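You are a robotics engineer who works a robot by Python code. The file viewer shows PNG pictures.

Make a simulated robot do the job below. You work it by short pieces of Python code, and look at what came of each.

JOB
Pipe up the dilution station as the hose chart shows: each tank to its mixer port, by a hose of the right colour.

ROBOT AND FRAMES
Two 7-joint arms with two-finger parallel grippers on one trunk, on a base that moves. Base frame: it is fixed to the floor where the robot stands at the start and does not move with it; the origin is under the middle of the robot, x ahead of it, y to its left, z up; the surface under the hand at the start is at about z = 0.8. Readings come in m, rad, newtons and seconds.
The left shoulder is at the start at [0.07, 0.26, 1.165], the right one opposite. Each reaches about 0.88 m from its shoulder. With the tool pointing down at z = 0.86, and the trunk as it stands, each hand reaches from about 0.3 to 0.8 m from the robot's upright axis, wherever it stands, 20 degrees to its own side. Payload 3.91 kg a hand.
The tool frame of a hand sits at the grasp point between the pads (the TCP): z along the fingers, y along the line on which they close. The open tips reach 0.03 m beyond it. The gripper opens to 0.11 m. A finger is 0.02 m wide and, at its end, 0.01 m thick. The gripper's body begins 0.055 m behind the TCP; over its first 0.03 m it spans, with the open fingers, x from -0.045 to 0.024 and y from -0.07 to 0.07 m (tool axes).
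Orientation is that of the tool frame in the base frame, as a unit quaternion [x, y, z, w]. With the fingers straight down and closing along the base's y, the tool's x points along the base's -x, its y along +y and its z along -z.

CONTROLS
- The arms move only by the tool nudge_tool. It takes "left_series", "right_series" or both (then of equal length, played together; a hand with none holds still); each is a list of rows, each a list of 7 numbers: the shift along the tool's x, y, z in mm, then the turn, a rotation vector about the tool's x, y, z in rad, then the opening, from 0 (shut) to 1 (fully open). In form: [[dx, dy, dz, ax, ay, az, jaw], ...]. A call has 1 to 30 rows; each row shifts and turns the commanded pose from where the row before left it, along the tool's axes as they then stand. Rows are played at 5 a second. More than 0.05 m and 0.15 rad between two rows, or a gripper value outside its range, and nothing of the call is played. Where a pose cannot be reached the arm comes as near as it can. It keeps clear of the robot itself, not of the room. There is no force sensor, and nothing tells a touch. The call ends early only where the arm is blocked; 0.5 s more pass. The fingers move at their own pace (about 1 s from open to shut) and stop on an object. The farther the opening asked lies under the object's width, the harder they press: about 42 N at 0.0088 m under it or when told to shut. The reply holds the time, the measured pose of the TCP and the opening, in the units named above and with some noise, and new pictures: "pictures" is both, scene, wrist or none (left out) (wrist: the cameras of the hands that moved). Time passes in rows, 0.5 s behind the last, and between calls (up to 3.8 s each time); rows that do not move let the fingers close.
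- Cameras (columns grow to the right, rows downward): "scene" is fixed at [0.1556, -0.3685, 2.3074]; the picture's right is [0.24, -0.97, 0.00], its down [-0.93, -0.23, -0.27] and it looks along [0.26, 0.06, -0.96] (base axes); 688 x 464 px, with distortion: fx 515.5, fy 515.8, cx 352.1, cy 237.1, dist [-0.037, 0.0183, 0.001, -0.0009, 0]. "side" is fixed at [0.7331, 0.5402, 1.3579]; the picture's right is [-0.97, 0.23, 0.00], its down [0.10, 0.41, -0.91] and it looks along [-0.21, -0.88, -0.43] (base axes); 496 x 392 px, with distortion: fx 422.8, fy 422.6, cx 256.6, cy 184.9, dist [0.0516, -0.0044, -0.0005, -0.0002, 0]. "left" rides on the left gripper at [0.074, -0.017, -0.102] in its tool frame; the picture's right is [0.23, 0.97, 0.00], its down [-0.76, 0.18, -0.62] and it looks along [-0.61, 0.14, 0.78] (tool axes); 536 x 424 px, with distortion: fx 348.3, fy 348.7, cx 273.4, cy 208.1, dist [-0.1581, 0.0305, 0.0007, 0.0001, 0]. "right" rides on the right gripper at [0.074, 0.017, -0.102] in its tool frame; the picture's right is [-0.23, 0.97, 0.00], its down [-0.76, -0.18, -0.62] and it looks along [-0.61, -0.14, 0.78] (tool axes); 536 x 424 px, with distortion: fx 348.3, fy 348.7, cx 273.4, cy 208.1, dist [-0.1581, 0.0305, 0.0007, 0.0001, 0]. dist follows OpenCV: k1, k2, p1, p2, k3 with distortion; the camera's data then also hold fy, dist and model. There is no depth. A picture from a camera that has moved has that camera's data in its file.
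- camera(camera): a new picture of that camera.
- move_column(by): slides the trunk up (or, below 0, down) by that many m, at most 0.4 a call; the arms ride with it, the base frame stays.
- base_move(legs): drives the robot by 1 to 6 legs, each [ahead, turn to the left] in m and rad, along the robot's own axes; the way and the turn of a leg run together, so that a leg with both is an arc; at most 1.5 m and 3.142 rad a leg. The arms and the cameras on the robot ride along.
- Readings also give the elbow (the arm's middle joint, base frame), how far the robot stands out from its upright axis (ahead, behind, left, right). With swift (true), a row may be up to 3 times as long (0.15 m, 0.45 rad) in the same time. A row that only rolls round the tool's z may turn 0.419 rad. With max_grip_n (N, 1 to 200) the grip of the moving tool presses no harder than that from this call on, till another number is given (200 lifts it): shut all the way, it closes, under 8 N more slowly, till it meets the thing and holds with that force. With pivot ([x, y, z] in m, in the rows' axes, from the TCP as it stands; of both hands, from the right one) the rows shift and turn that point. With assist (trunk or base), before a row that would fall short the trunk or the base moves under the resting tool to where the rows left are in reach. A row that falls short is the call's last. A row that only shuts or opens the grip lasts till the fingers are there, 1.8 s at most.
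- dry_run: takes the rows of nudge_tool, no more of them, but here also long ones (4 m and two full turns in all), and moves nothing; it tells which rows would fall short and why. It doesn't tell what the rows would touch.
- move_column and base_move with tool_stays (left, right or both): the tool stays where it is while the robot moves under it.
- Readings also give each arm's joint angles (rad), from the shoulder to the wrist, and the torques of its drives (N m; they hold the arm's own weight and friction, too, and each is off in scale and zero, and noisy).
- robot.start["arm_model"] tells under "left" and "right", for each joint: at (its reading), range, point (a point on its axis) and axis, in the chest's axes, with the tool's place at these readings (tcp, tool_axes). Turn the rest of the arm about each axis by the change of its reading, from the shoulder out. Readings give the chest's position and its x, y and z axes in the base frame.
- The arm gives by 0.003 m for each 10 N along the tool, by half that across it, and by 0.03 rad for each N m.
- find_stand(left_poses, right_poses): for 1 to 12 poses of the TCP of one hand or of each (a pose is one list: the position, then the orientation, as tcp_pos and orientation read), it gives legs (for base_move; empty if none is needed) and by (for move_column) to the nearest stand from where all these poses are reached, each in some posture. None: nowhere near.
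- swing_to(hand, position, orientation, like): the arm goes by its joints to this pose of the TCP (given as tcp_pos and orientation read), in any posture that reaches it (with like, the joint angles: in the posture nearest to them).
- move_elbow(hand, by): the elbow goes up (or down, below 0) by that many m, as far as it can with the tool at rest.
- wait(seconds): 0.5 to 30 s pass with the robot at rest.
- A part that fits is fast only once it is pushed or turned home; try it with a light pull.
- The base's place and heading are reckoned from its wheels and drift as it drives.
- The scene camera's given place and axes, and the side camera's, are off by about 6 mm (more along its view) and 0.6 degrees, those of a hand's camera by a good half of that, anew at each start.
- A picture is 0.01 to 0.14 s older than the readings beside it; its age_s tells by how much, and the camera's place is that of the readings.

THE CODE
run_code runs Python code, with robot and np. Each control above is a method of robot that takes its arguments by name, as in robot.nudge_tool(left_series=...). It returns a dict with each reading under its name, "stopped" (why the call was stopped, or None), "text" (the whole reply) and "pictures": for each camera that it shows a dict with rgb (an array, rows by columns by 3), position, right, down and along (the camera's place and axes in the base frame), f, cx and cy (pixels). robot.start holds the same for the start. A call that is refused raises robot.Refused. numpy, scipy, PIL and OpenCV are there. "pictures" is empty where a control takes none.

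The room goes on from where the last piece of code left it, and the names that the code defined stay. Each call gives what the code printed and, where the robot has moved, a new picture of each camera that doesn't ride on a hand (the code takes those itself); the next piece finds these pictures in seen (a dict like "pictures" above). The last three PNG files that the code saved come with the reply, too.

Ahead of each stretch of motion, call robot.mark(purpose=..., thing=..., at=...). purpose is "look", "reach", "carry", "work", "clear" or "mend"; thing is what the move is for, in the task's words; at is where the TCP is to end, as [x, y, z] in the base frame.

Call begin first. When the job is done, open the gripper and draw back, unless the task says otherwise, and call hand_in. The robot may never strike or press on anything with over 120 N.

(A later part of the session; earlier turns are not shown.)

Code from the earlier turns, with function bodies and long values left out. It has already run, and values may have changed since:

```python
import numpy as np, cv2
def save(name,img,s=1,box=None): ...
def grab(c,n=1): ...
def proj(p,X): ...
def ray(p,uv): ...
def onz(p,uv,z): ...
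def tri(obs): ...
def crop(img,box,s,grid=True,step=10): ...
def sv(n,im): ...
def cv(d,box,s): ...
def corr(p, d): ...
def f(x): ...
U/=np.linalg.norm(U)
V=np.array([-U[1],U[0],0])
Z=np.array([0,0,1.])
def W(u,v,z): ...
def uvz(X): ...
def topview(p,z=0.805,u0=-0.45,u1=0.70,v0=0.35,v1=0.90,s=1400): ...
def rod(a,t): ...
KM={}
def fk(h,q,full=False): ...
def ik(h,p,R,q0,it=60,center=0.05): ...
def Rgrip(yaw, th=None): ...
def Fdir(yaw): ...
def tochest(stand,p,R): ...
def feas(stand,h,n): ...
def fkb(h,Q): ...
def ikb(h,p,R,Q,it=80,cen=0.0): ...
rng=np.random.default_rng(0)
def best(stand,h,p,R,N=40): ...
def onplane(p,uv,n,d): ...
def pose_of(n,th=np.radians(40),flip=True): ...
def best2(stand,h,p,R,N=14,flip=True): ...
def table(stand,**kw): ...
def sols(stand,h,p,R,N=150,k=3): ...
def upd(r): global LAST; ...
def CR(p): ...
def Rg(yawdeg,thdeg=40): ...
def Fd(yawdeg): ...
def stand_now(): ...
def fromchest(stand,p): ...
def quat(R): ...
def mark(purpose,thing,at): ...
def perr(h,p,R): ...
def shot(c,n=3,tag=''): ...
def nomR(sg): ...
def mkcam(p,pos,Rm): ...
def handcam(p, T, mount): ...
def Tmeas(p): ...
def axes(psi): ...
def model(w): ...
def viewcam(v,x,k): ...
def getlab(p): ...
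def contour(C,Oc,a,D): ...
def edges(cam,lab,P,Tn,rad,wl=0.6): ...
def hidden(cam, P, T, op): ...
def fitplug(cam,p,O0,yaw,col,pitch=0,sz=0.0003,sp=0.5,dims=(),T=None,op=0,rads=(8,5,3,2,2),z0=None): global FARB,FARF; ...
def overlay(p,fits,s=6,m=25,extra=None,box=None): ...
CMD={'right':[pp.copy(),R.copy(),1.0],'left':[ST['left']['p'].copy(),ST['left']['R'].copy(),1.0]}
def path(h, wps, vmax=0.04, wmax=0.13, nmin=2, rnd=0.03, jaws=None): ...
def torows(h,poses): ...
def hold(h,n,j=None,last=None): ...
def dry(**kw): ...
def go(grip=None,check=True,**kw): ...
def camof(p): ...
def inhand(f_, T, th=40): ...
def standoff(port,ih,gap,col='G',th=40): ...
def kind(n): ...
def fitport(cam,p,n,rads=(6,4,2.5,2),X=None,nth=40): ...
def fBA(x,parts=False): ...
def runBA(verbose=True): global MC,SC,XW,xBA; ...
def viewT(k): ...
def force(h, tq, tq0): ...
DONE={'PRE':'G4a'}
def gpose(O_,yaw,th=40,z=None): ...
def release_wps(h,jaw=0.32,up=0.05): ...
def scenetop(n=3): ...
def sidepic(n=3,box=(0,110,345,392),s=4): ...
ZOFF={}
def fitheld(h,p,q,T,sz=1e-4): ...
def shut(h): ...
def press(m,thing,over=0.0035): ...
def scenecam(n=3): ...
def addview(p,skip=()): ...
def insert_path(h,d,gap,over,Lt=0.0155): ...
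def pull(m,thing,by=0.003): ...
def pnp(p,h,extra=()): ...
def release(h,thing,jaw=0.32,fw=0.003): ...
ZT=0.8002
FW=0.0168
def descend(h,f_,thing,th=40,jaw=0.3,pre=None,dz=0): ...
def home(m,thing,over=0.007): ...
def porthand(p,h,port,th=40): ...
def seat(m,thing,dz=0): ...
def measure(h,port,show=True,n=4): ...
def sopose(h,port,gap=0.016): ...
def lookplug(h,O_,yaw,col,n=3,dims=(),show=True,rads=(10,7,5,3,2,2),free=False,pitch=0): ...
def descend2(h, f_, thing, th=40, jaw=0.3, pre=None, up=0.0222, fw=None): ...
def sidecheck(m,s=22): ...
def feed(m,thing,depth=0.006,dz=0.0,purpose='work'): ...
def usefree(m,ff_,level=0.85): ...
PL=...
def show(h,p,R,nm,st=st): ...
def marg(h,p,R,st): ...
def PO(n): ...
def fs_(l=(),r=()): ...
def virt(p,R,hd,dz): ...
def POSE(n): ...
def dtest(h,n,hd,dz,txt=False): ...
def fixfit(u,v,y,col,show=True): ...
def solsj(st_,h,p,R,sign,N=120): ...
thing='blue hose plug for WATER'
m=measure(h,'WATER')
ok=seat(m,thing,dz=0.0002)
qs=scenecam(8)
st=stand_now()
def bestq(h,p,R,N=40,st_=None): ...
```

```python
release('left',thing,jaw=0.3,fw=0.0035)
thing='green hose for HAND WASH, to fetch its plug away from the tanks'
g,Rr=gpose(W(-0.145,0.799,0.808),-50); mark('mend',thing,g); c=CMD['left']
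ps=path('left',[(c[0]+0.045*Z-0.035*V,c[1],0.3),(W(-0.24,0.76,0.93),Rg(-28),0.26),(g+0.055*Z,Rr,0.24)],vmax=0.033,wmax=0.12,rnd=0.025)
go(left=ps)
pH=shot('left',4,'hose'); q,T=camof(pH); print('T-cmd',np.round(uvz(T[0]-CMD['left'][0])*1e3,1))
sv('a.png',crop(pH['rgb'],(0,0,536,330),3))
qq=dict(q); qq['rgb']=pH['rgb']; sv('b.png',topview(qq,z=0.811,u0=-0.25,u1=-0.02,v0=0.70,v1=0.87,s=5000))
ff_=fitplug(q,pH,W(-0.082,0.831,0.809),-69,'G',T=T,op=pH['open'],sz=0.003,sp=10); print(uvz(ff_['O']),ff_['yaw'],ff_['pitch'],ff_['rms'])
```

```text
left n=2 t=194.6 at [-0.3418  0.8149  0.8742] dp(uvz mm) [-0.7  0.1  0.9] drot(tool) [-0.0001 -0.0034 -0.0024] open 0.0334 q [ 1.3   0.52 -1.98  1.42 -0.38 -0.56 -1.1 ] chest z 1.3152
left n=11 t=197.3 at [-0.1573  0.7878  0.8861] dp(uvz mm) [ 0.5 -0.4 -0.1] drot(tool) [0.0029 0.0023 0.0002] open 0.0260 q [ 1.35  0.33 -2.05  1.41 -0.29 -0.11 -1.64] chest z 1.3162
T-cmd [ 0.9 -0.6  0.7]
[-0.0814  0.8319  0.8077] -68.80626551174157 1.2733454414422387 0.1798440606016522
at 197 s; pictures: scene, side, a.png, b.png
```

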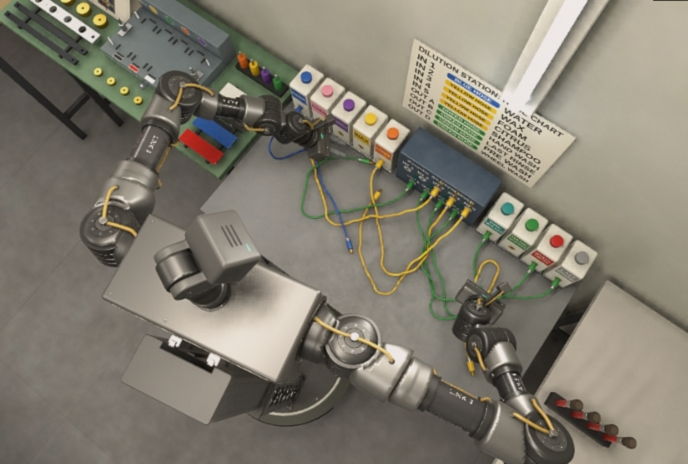

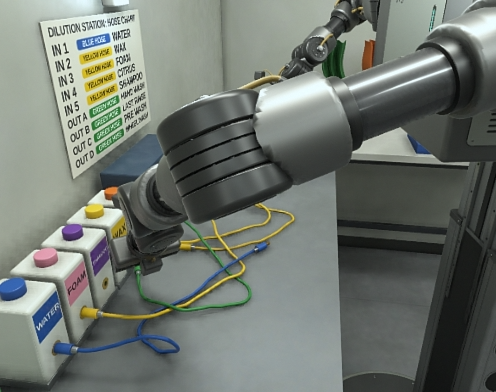

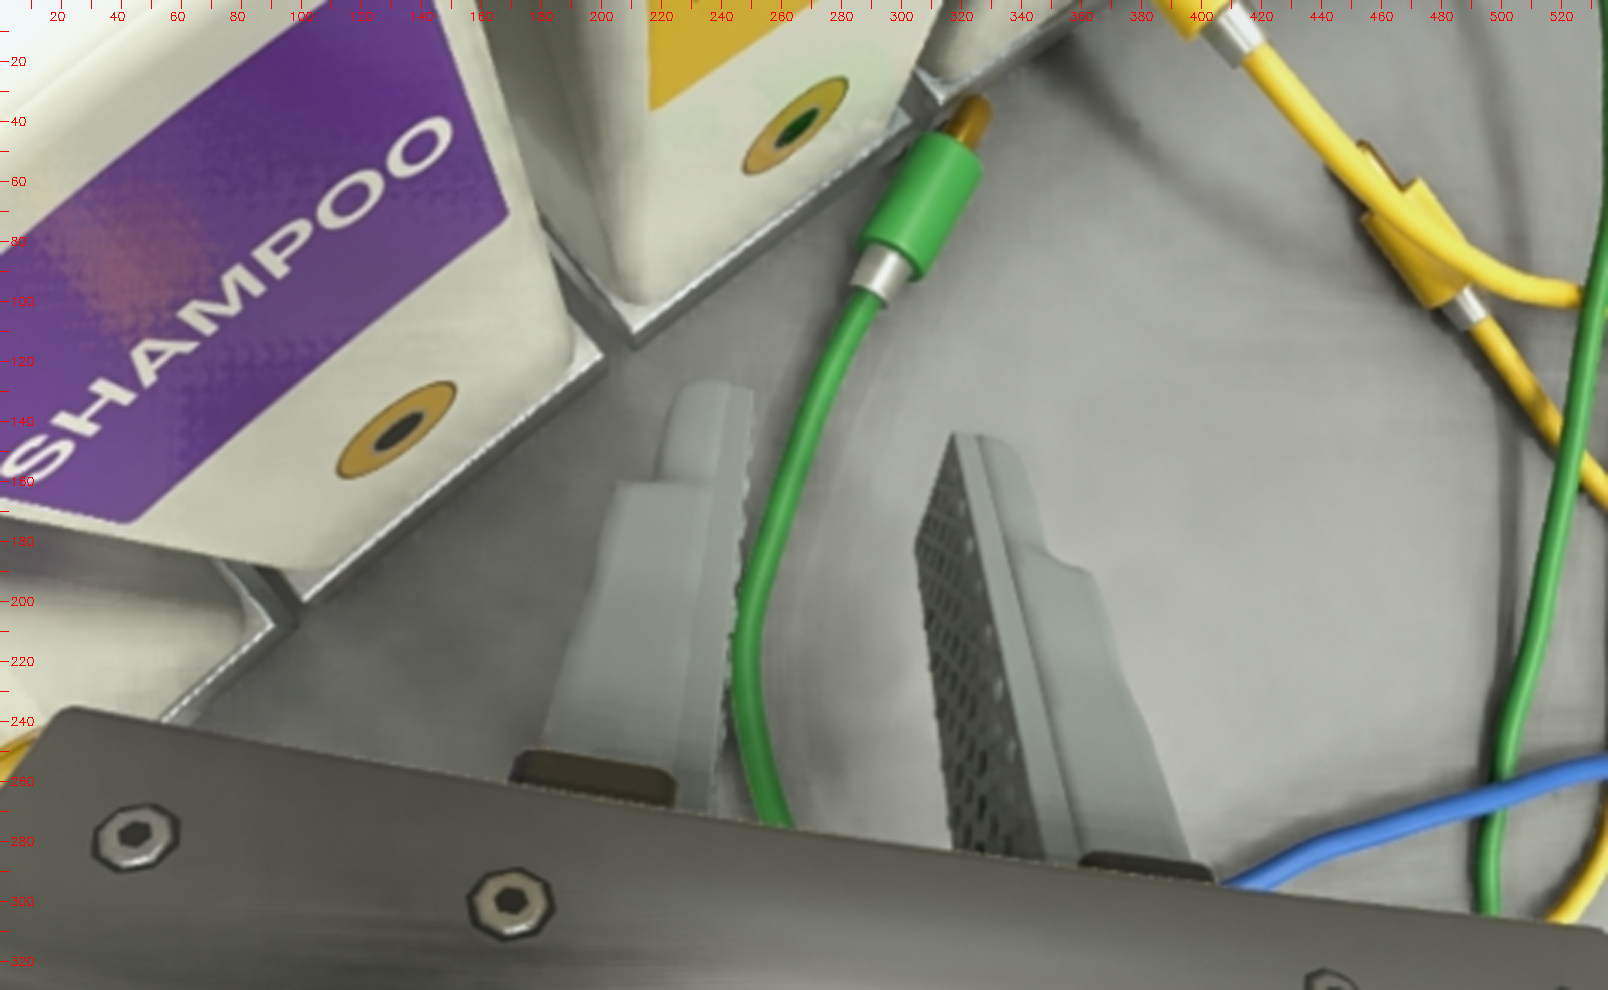

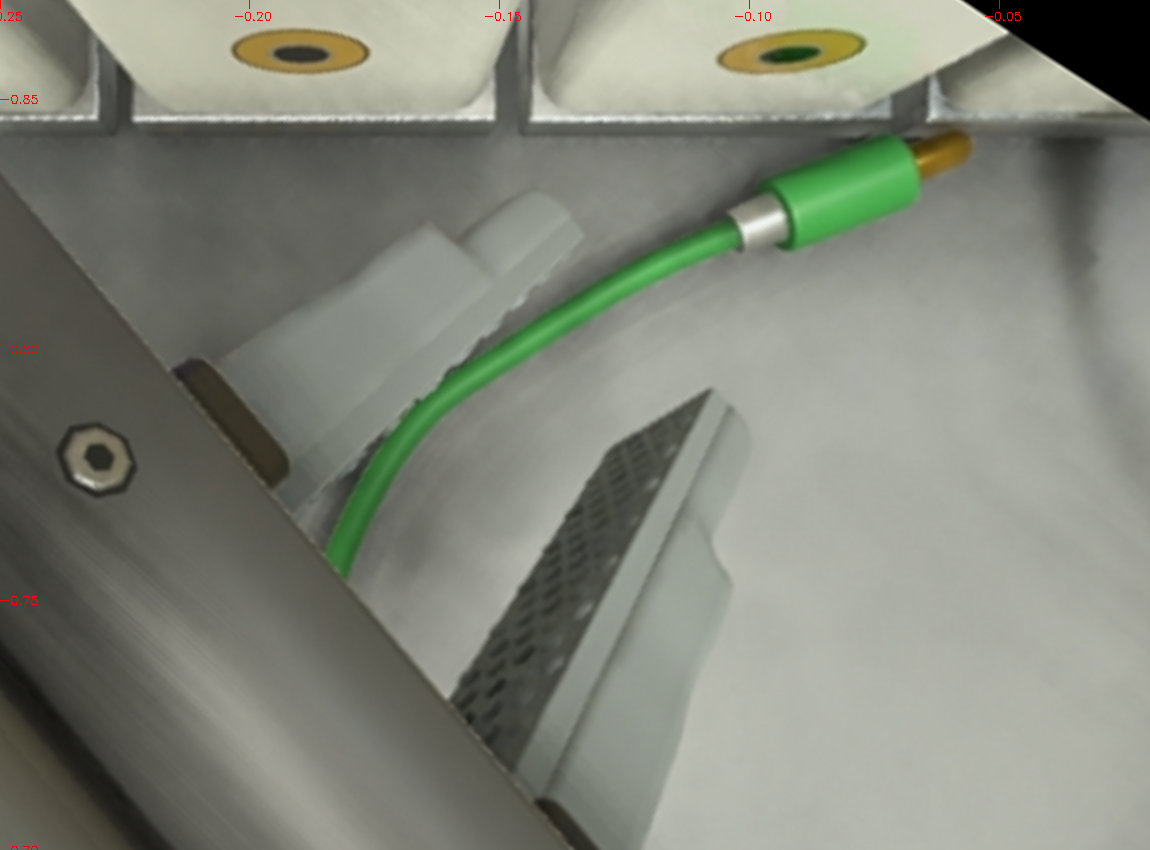

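```python
g,Rr=gpose(W(-0.1465,0.8005,0.808),-50,z=0.8302); g=g-0.0008*U+0.0005*V; mark('mend',thing,g)
go(left=path('left',[(g,Rr,0.22)],vmax=0.02))
pa=shot('left',2,'hose straddle')
go(left=hold('left',1,0.0),grip=20)
pb=shot('left',2,'hose shut')
sv('a.png',np.hstack([crop(x_['rgb'],(180,20,400,300),3) for x_ in (pa,pb)]))
gd,Rd=gpose(W(-0.168,0.54,0.808),22,z=0.833); c=CMD['left']
psd=path('left',[(c[0]+0.04*Z-0.025*V-0.012*U,c[1],0),(W(-0.185,0.71,0.935),Rg(-30),0),(W(-0.175,0.60,0.925),Rg(5),0),(W(-0.16,0.53,0.875),Rd,0),(gd,Rd,0)],vmax=0.028,wmax=0.12,rnd=0.025)
print(len(psd),dry(left=psd))
```

```text
left n=5 t=198.8 at [-0.1593  0.7889  0.83  ] dp(uvz mm) [ 0.8 -1.3 -0.2] drot(tool) [0.0039 0.0008 0.0023] open 0.0240 q [ 1.23  0.28 -2.07  1.24 -0.22 -0.05 -1.71] chest z 1.3162
left n=1 t=200.8 at [-0.1611  0.789   0.83  ] dp(uvz mm) [-0.9 -1.2 -0.2] drot(tool) [ 0.0017 -0.0022  0.0015] open 0.0047 q [ 1.23  0.28 -2.07  1.24 -0.22 -0.05 -1.71] chest z 1.3162
17 left hand would fall short: row 13, 14, 15, 17 (row 13: joint 2, 3, 5 at its end (1 is at the shoulder); short by 0.027 m and 0.087 rad; another posture of the arm reaches the last pose; with assist the robot looks for a place from which the rows are in reach)
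at 201 s; pictures: scene, side, a.png
```

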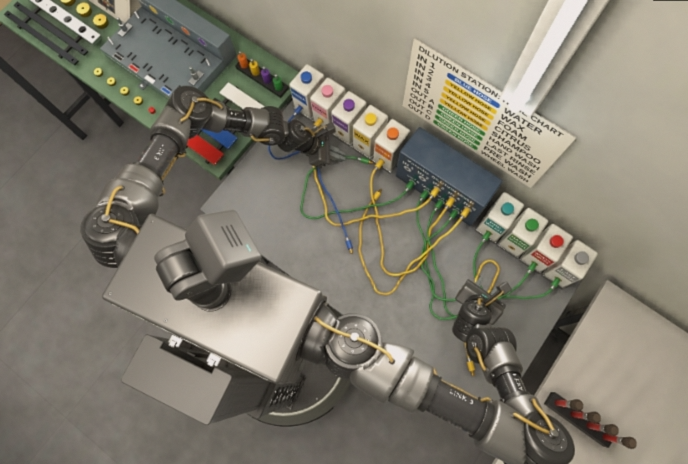

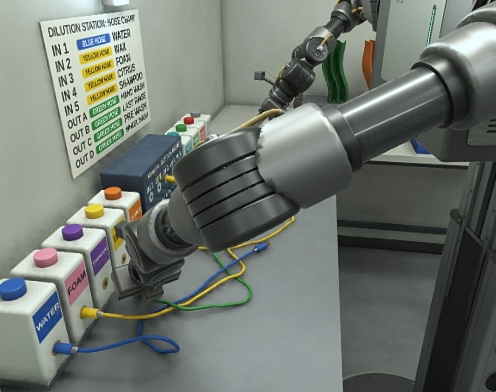

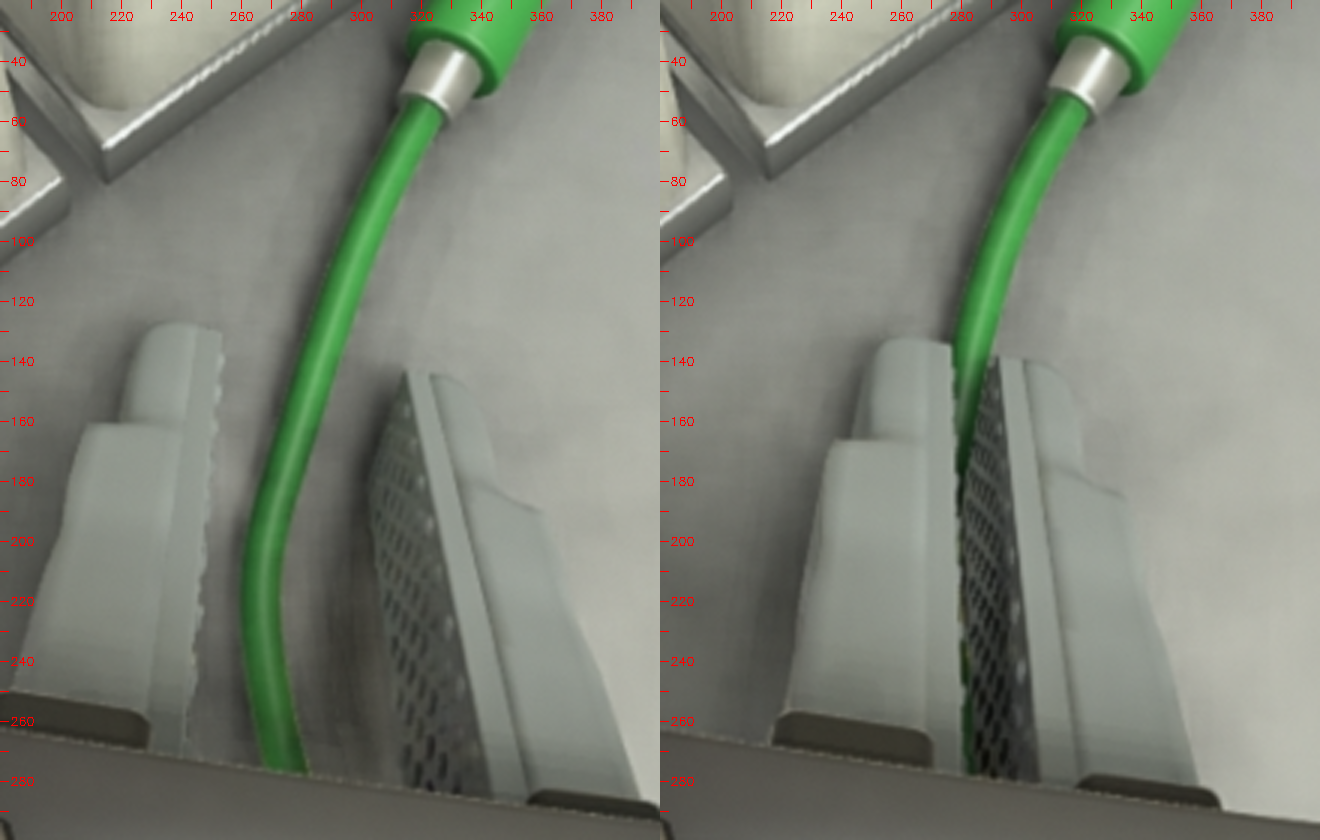

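```python
c=CMD['left']
def mk(u,v,y,th):
    Rd=Rg(y,th); hp=c[1].T@(W(-0.1465,0.8005,0.807)-c[0]); gd=W(u,v,0.812)-Rd@hp
    return path('left',[(c[0]+0.04*Z-0.025*V-0.012*U,c[1],0),(W(-0.185,0.71,0.935),Rg(-30,35),0),(W(u-0.005,v+0.07,0.92),Rg(y-15,th),0),(gd+0.035*Z-0.008*V,Rd,0),(gd,Rd,0)],vmax=0.028,wmax=0.12,rnd=0.025),gd,Rd
for u,v,y,th in [(-0.17,0.54,25,25),(-0.17,0.54,25,18),(-0.17,0.54,15,30),(-0.19,0.55,25,25),(-0.17,0.54,35,12),(-0.17,0.54,10,35)]:
    ps,gd,Rd=mk(u,v,y,th); print((u,v,y,th),uvz(gd),len(ps),dry(left=ps+[(gd+0.07*Z,Rd,0.2)])[:150])
```

```text
(-0.17, 0.54, 25, 25) [-0.1664  0.5301  0.8388] 18 every row is in reach
(-0.17, 0.54, 25, 18) [-0.1678  0.5331  0.8399] 18 every row is in reach
(-0.17, 0.54, 15, 30) [-0.1676  0.5274  0.8378] 16 every row is in reach
(-0.19, 0.55, 25, 25) [-0.1864  0.5401  0.8388] 18 every row is in reach
(-0.17, 0.54, 35, 12) [-0.1683  0.536   0.8405] 19 every row is in reach
(-0.17, 0.54, 10, 35) [-0.1683  0.5251  0.8366] 15 left hand would fall short: row 12, 13, 14, 15, 16 (row 12: joint 3, 5 at its end (1 is at the shoulder); short by 0.011 m and 0.017 rad; another post
at 201 s; pictures: scene, side
```

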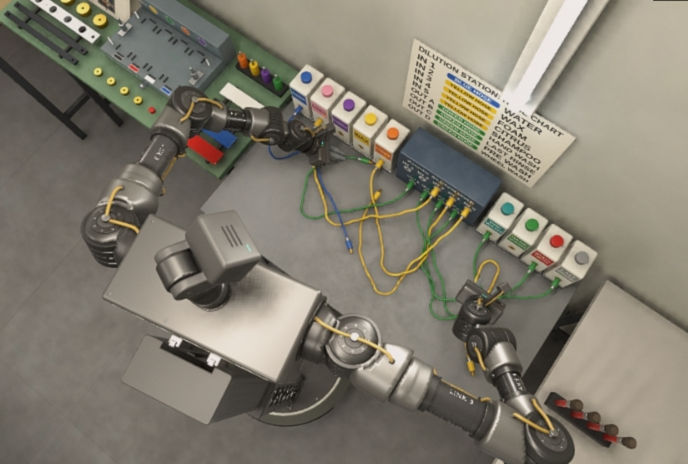

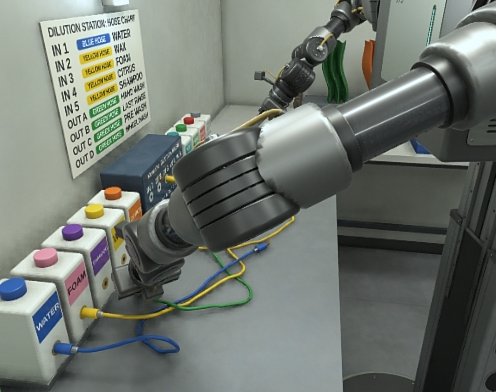

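```python
ps,gd,Rd=mk(-0.17,0.54,30,22); mark('mend',thing,gd)
go(left=ps)
sv('a.png',crop(shot('left',2)['rgb'],(0,0,536,330),3))
qs=scenecam(6); sv('b.png',topview(qs,z=0.806,u0=-0.45,u1=0.19,v0=0.38,v1=0.88,s=2300))
sv('c.png',sidepic(4,(0,150,345,392),4))
```

```text
left n=18 t=204.9 at [-0.168   0.5301  0.8401] dp(uvz mm) [-1.7 -1.6  0.8] drot(tool) [ 0.0027  0.0034 -0.0041] open 0.0047 q [ 1.37 -0.18 -2.38  2.01 -1.31 -0.71  1.08] chest z 1.3144
at 205 s; pictures: scene, side, a.png, b.png, c.png
```

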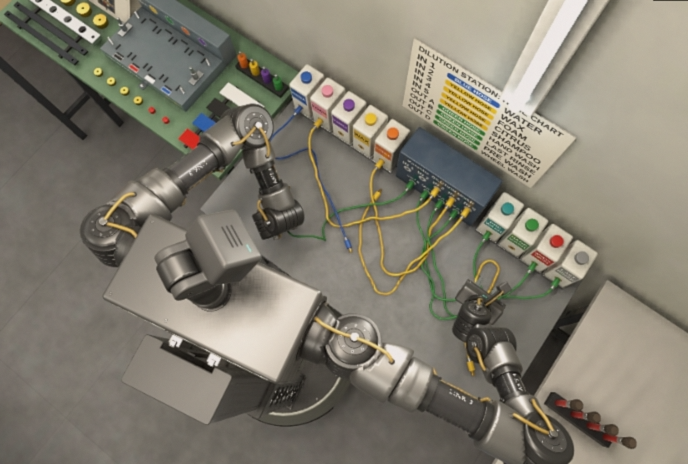

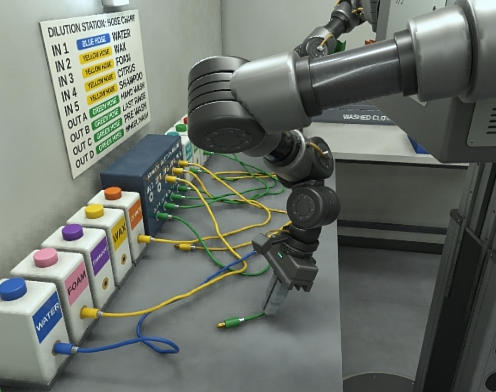

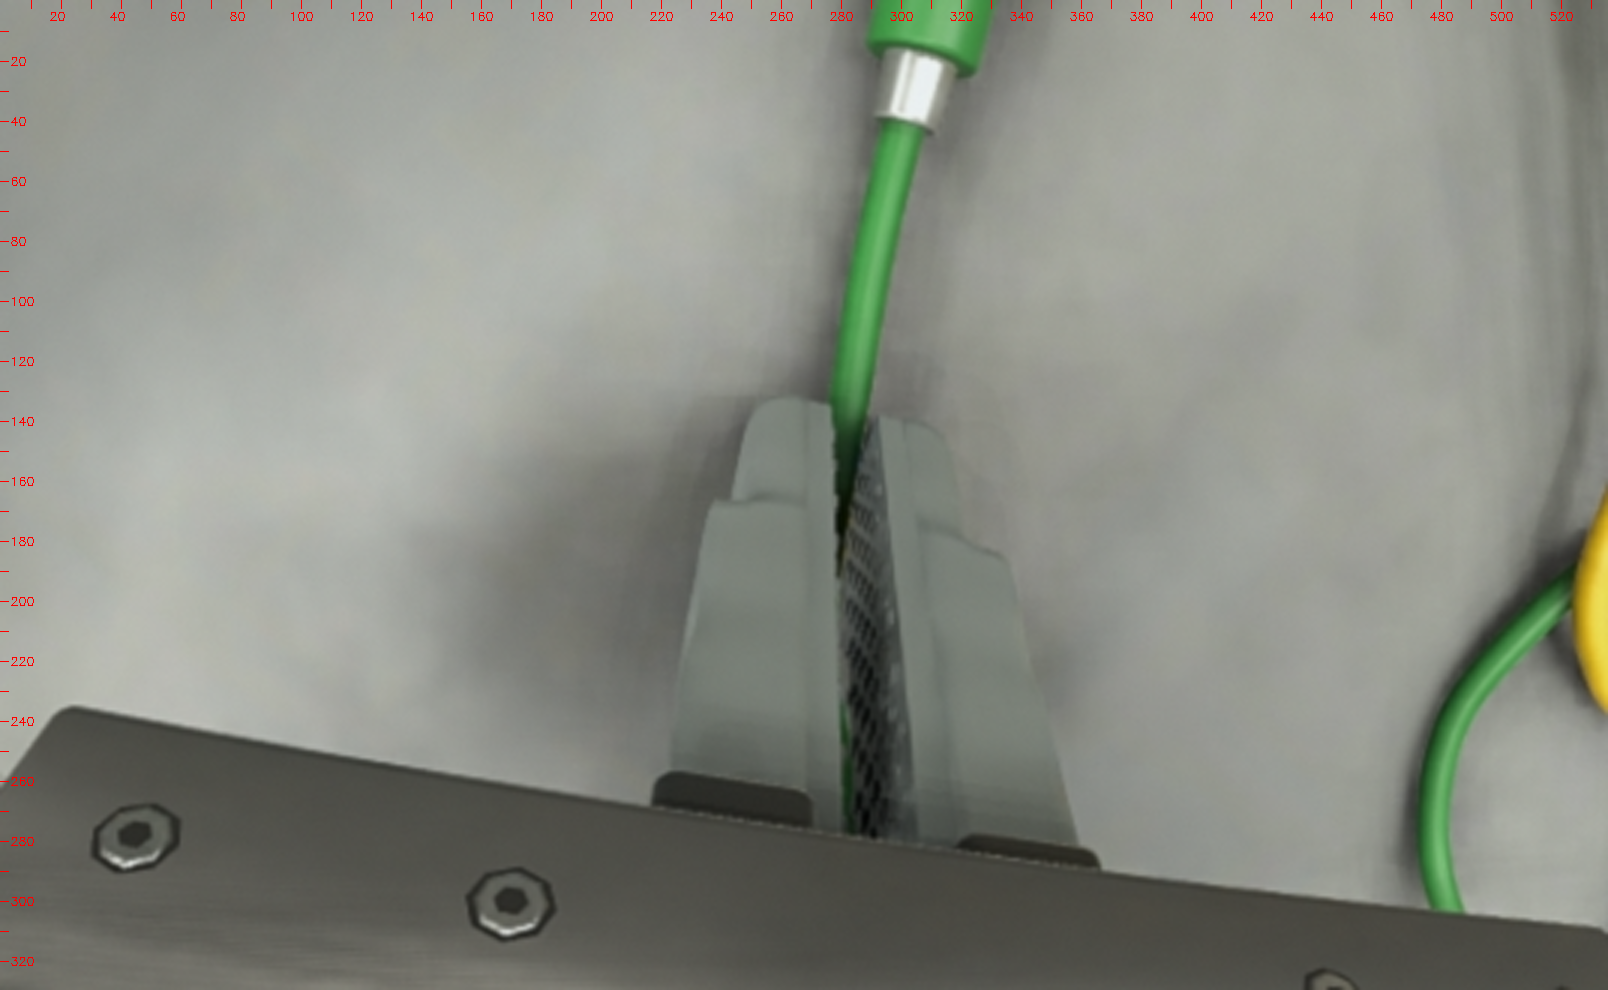

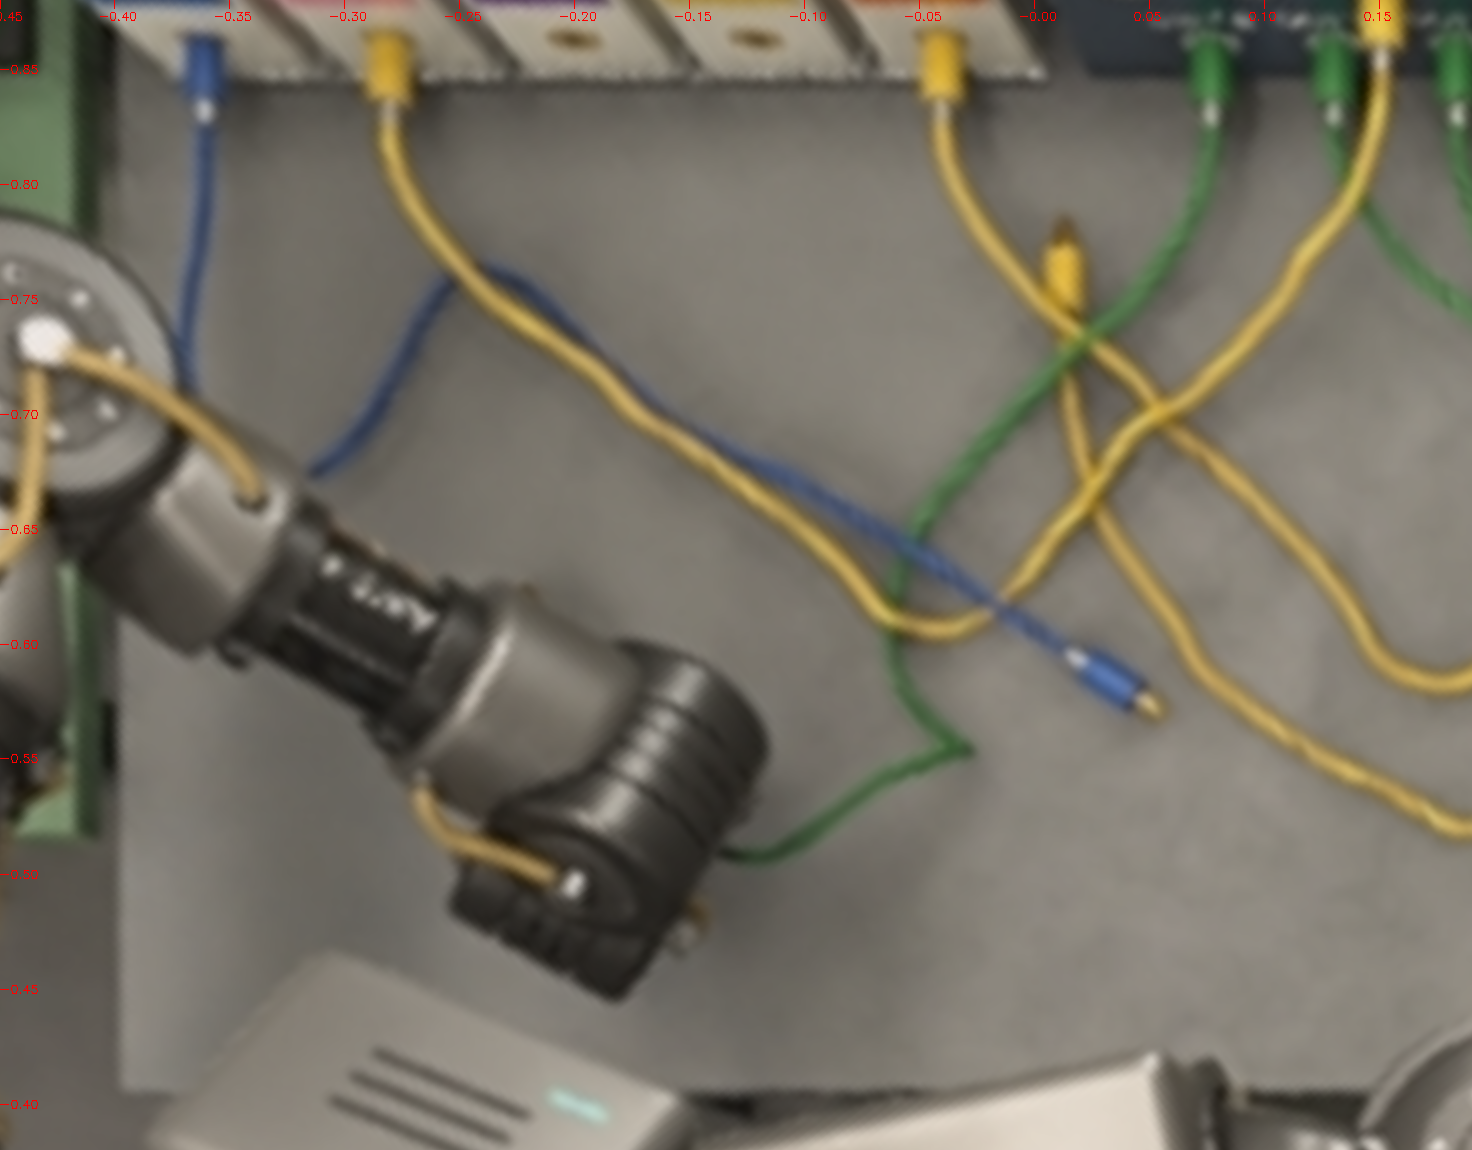

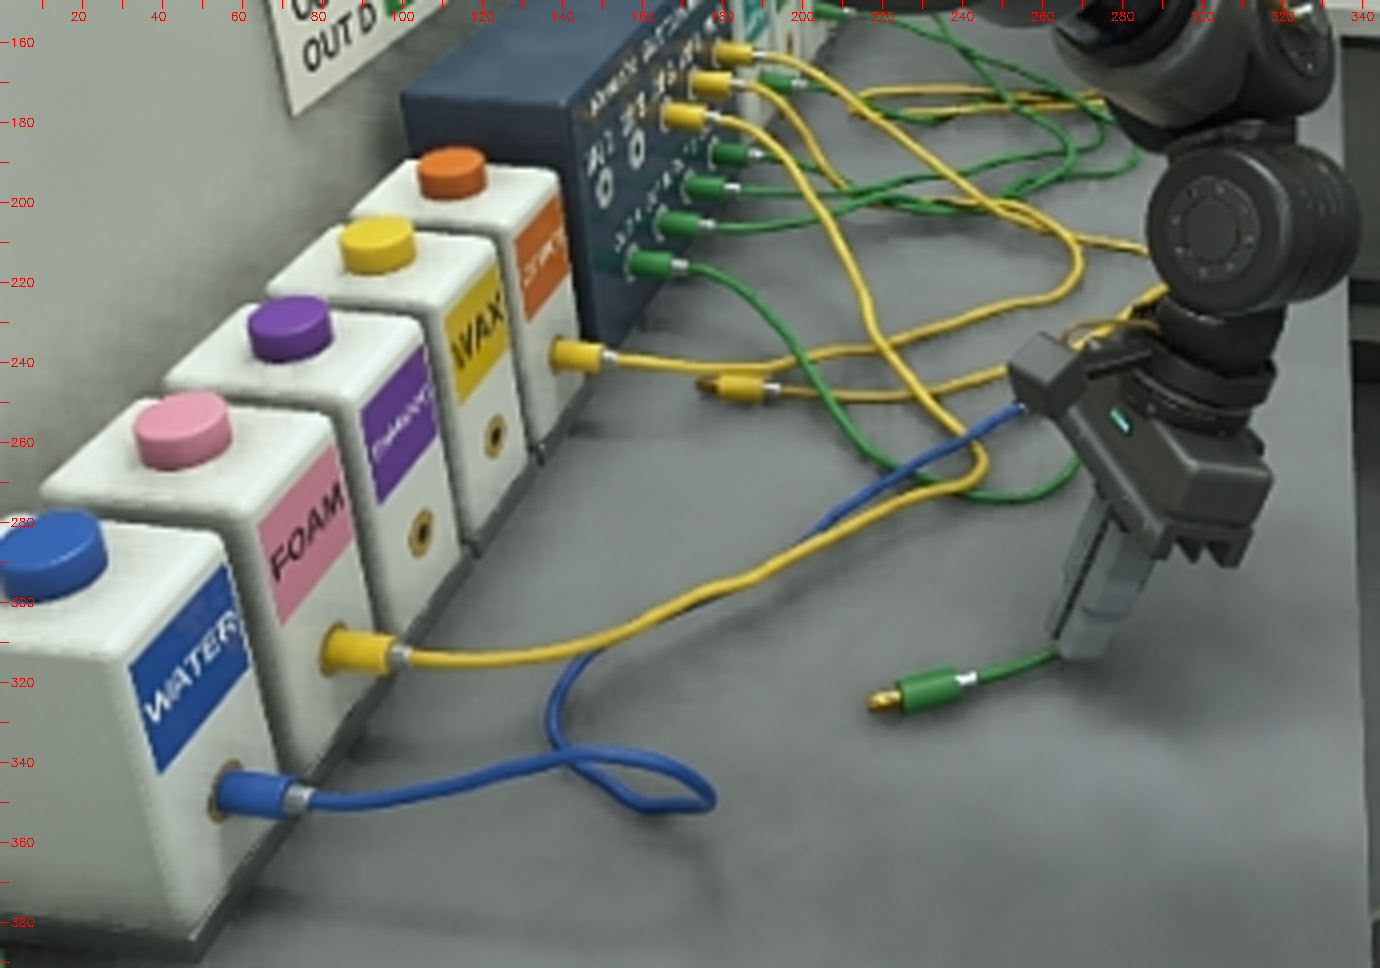

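```python
c=CMD['left']; mark('clear',thing,c[0]+0.06*Z)
thing='yellow hose plug for SHAMPOO'
a=fitplug(qs,qs,W(0.013,0.76,0.808),0,'Y',rads=(3,2,2)); print(uvz(a['O']),a['yaw'])
PL['Y2a']=(0.0135,0.759,2.0); g,Rr=POSE('Y2a'); pre=g+0.065*Z+0.018*V+0.004*U
ps=path('left',[(c[0]+0.06*Z+0.01*V,Rg(24,24),0.26),(W(-0.08,0.66,0.93),Rg(8,35),0.26),(pre,Rr,0.26)],vmax=0.036,wmax=0.12,rnd=0.03)
t_=dry(left=hold('left',2,0.26)+ps+[(g+0.02*V+0.004*Z,Rr,0.26),(g,Rr,0.26)]); print(t_); assert 'every row' in t_
go(left=hold('left',2,0.26))
mark('reach',thing,g); go(left=ps)
h='left'; f_=lookplug(h,W(0.0135,0.759,0.808),2,'Y',rads=(6,4,3,2,2))
qs=scenecam(6); sv('b.png',topview(qs,z=0.806,u0=-0.45,u1=0.19,v0=0.38,v1=0.88,s=2300))
sv('c.png',sidepic(4,(0,150,345,392),4))
```

```text
[0.013 0.757 0.808] 0.5441268095435174
every row is in reach
left n=2 t=205.9 at [-0.1676  0.5303  0.8403] dp(uvz mm) [-1.4 -1.4  1. ] drot(tool) [ 0.0042  0.0036 -0.0018] open 0.0283 q [ 1.37 -0.18 -2.38  2.01 -1.31 -0.71  1.08] chest z 1.3146
left n=12 t=208.8 at [0.0157 0.7621 0.8965] dp(uvz mm) [-2.4  1.9  0.3] drot(tool) [ 0.0041 -0.0025 -0.0005] open 0.0283 q [ 1.3  -0.3  -1.98  1.22 -1.   -0.82 -0.27] chest z 1.3148
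plug [0.0126 0.7565 0.8114] yaw 0.6 pitch -3.7 rms 0.12 used 38 T-cmd [-2.8  1.2 -0.2]
at 209 s; pictures: scene, side, a.png, b.png, c.png
```

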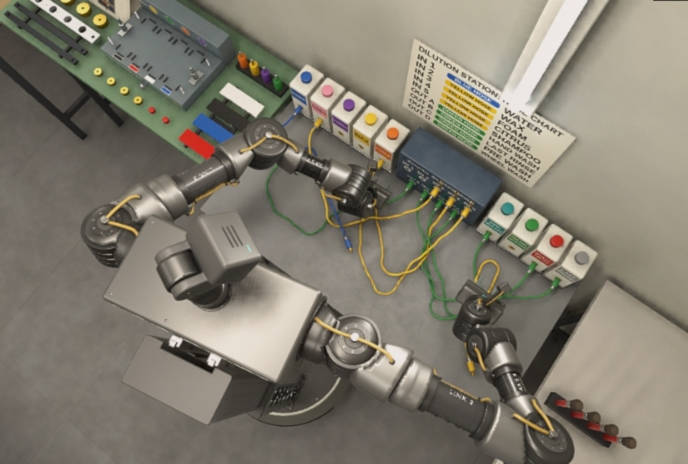

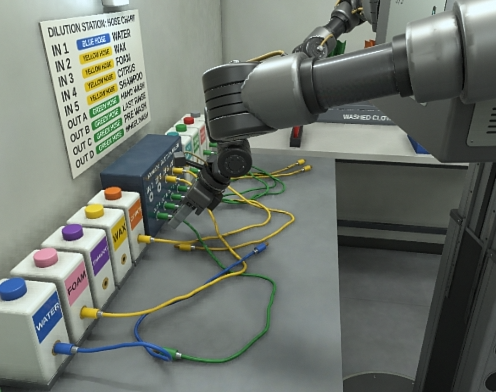

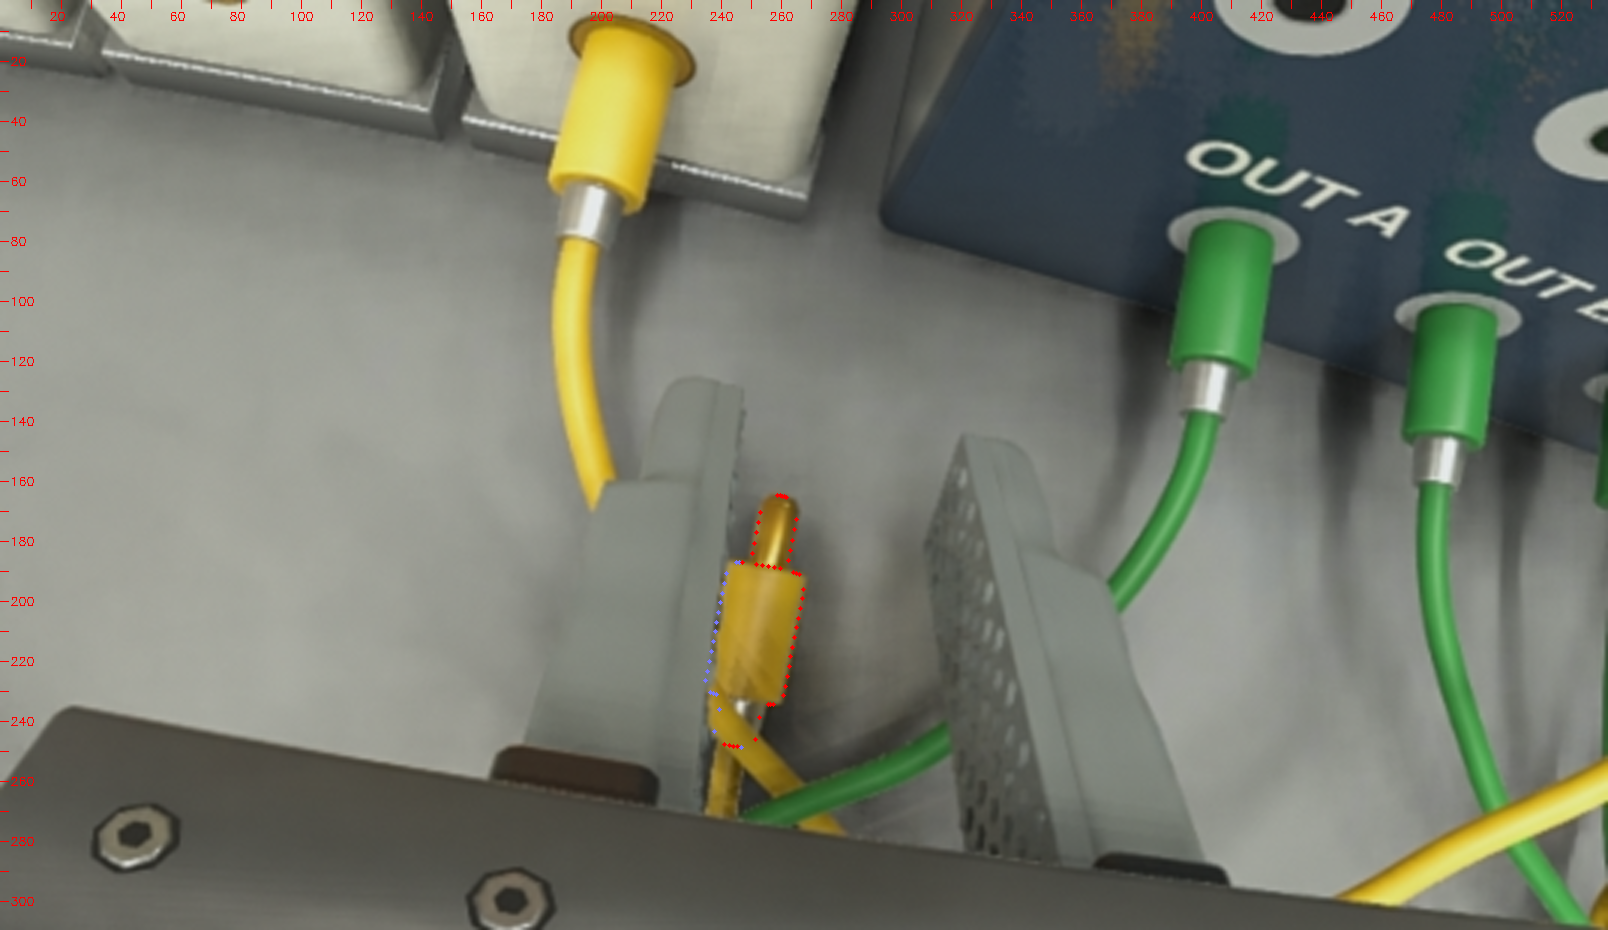

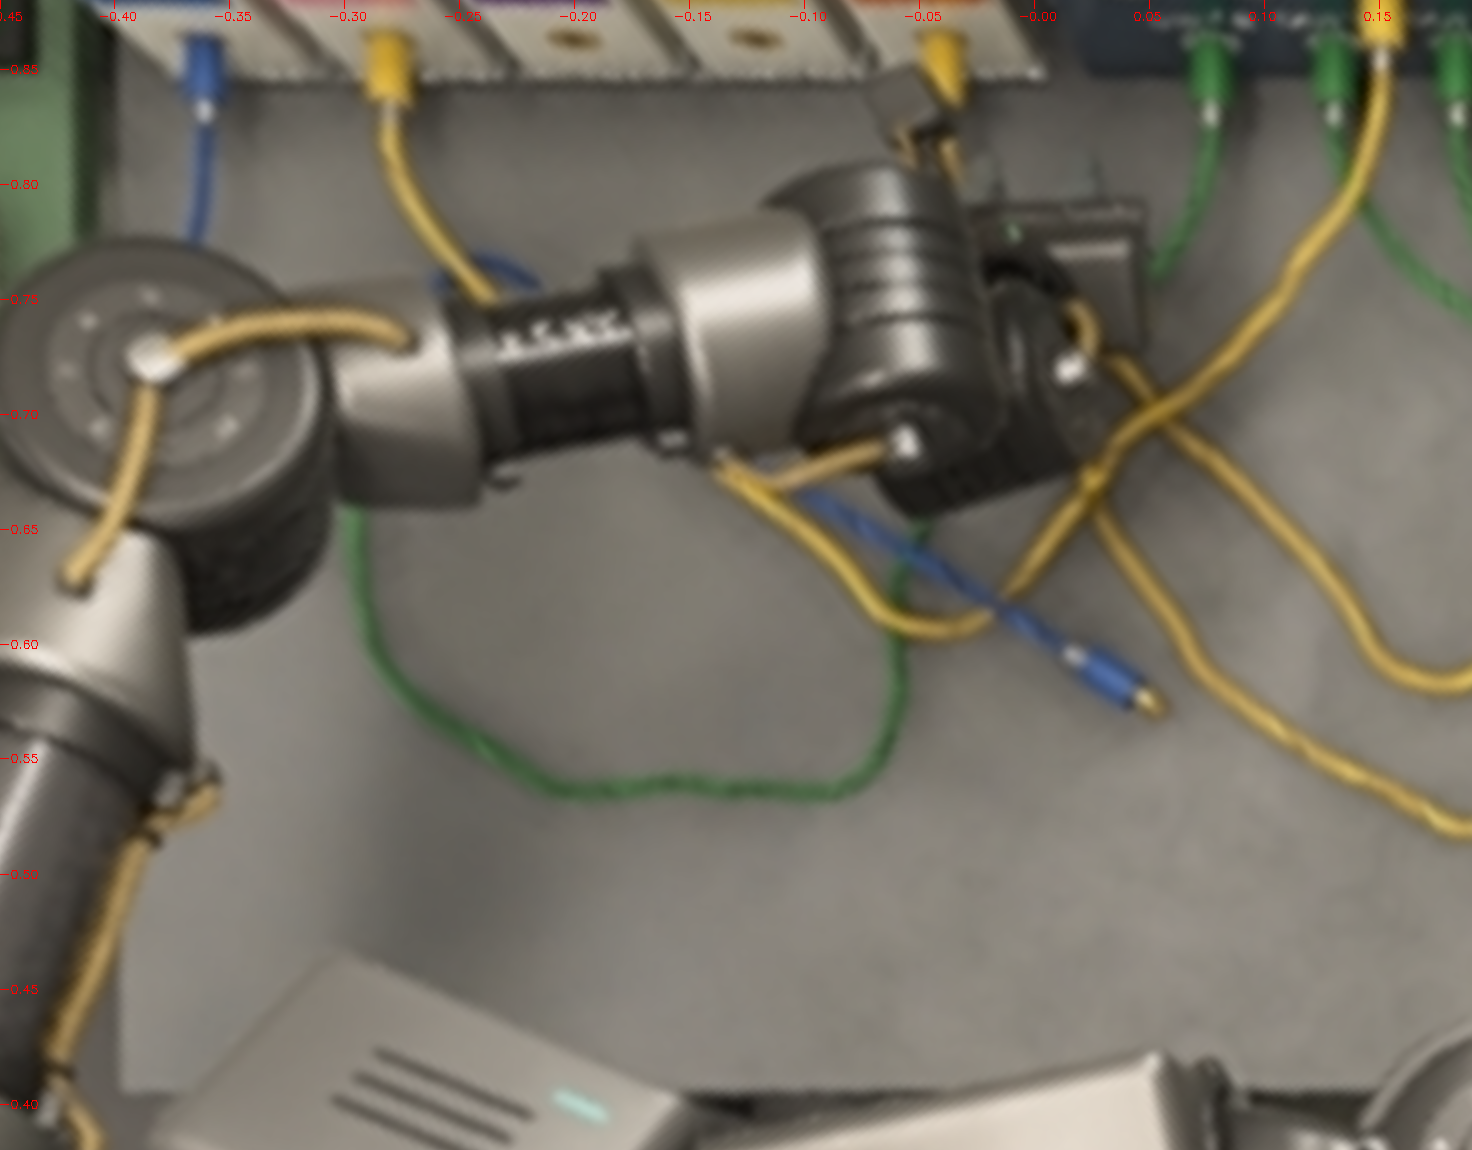

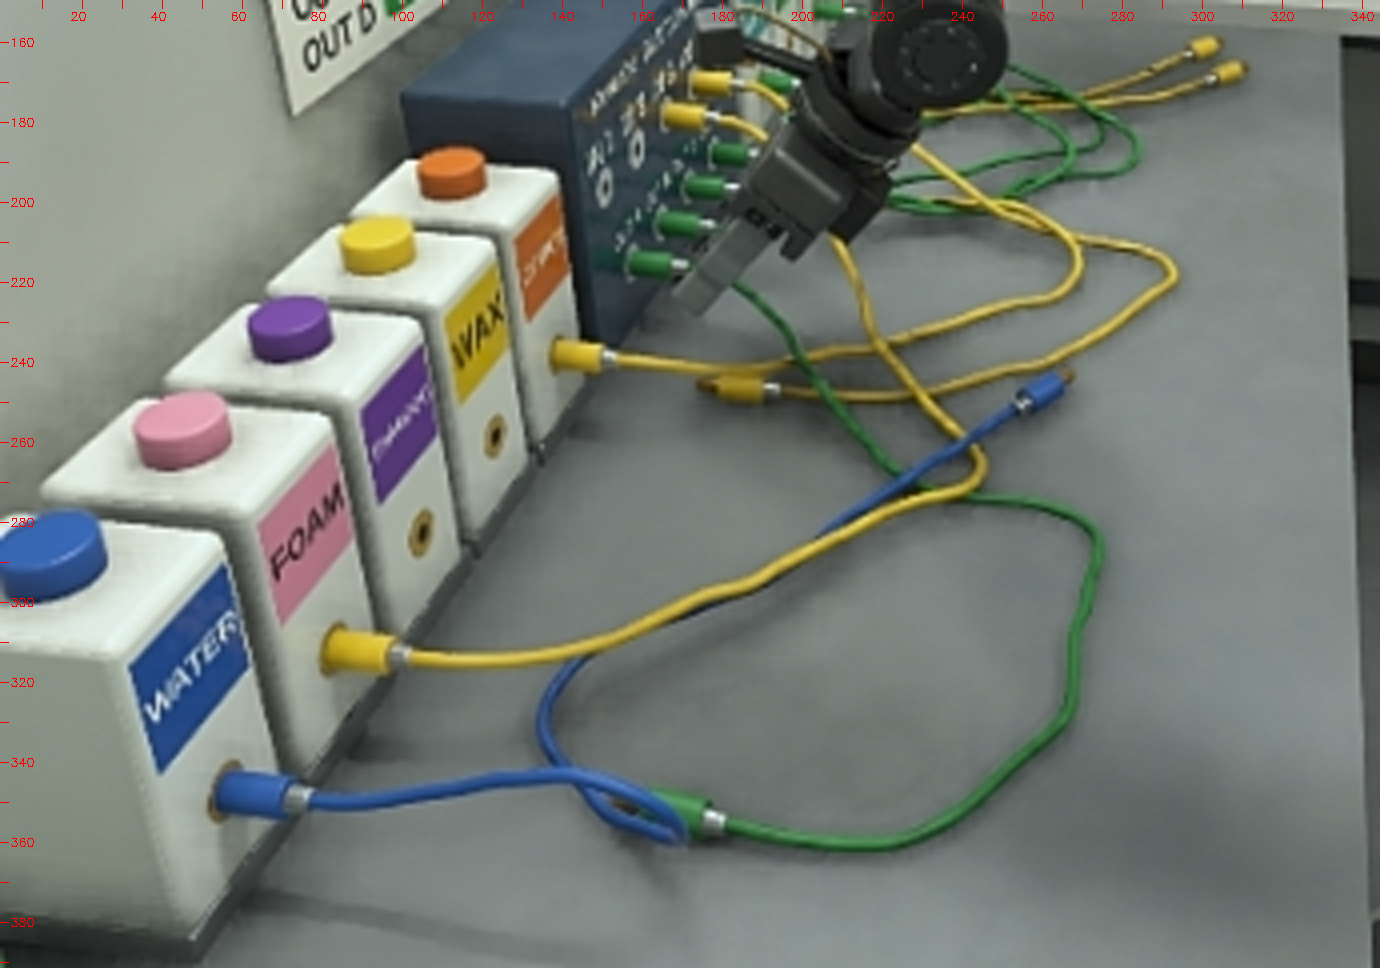

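```python
f_['O']=W(0.0128,0.7567,ZT+0.0078); f_['yaw']=0.6; g,Rr=gpose(f_['O'],f_['yaw']); d=f_['T'][0]-CMD[h][0]; d[2]=0; g=g-d
ZOFF['left']=0.0
mark('reach',thing,g)
go(left=path(h,[(g+0.024*V+0.003*U+0.035*Z,Rr,0.25),(g+0.021*V+0.002*U+0.003*Z,Rr,0.25),(g,Rr,0.25)],vmax=0.014,rnd=0.008))
p=shot(h,3,'straddle'); q,T=camof(p)
f2=fitplug(q,p,T[0]+FW*Fd(0.6)-0.023*Z,0.6,'Y',T=T,op=p['open'],sz=0.01); ih=inhand(f2,T); print(np.round(ih[0],1),np.round(ih[1:],1),f2['rms'],'table-based up %.1f'%((ZT+0.0078-T[0][2])*1e3))
sv('a.png',overlay(p,[f2],3,box=(0,0,536,310))); sv('c.png',sidepic(6,(130,190,270,280),10))
```

```text
left n=8 t=210.8 at [0.0149 0.7392 0.8332] dp(uvz mm) [-0.9  0.5  2. ] drot(tool) [ 0.0073 -0.0014 -0.0021] open 0.0277 q [ 1.12 -0.25 -1.95  1.17 -0.81 -0.95 -0.54] chest z 1.3145
[ 20.5   3.3 -23.6] [-0.4  0.1] 0.9981506325801116 table-based up -24.7
at 211 s; pictures: scene, side, a.png, c.png
```

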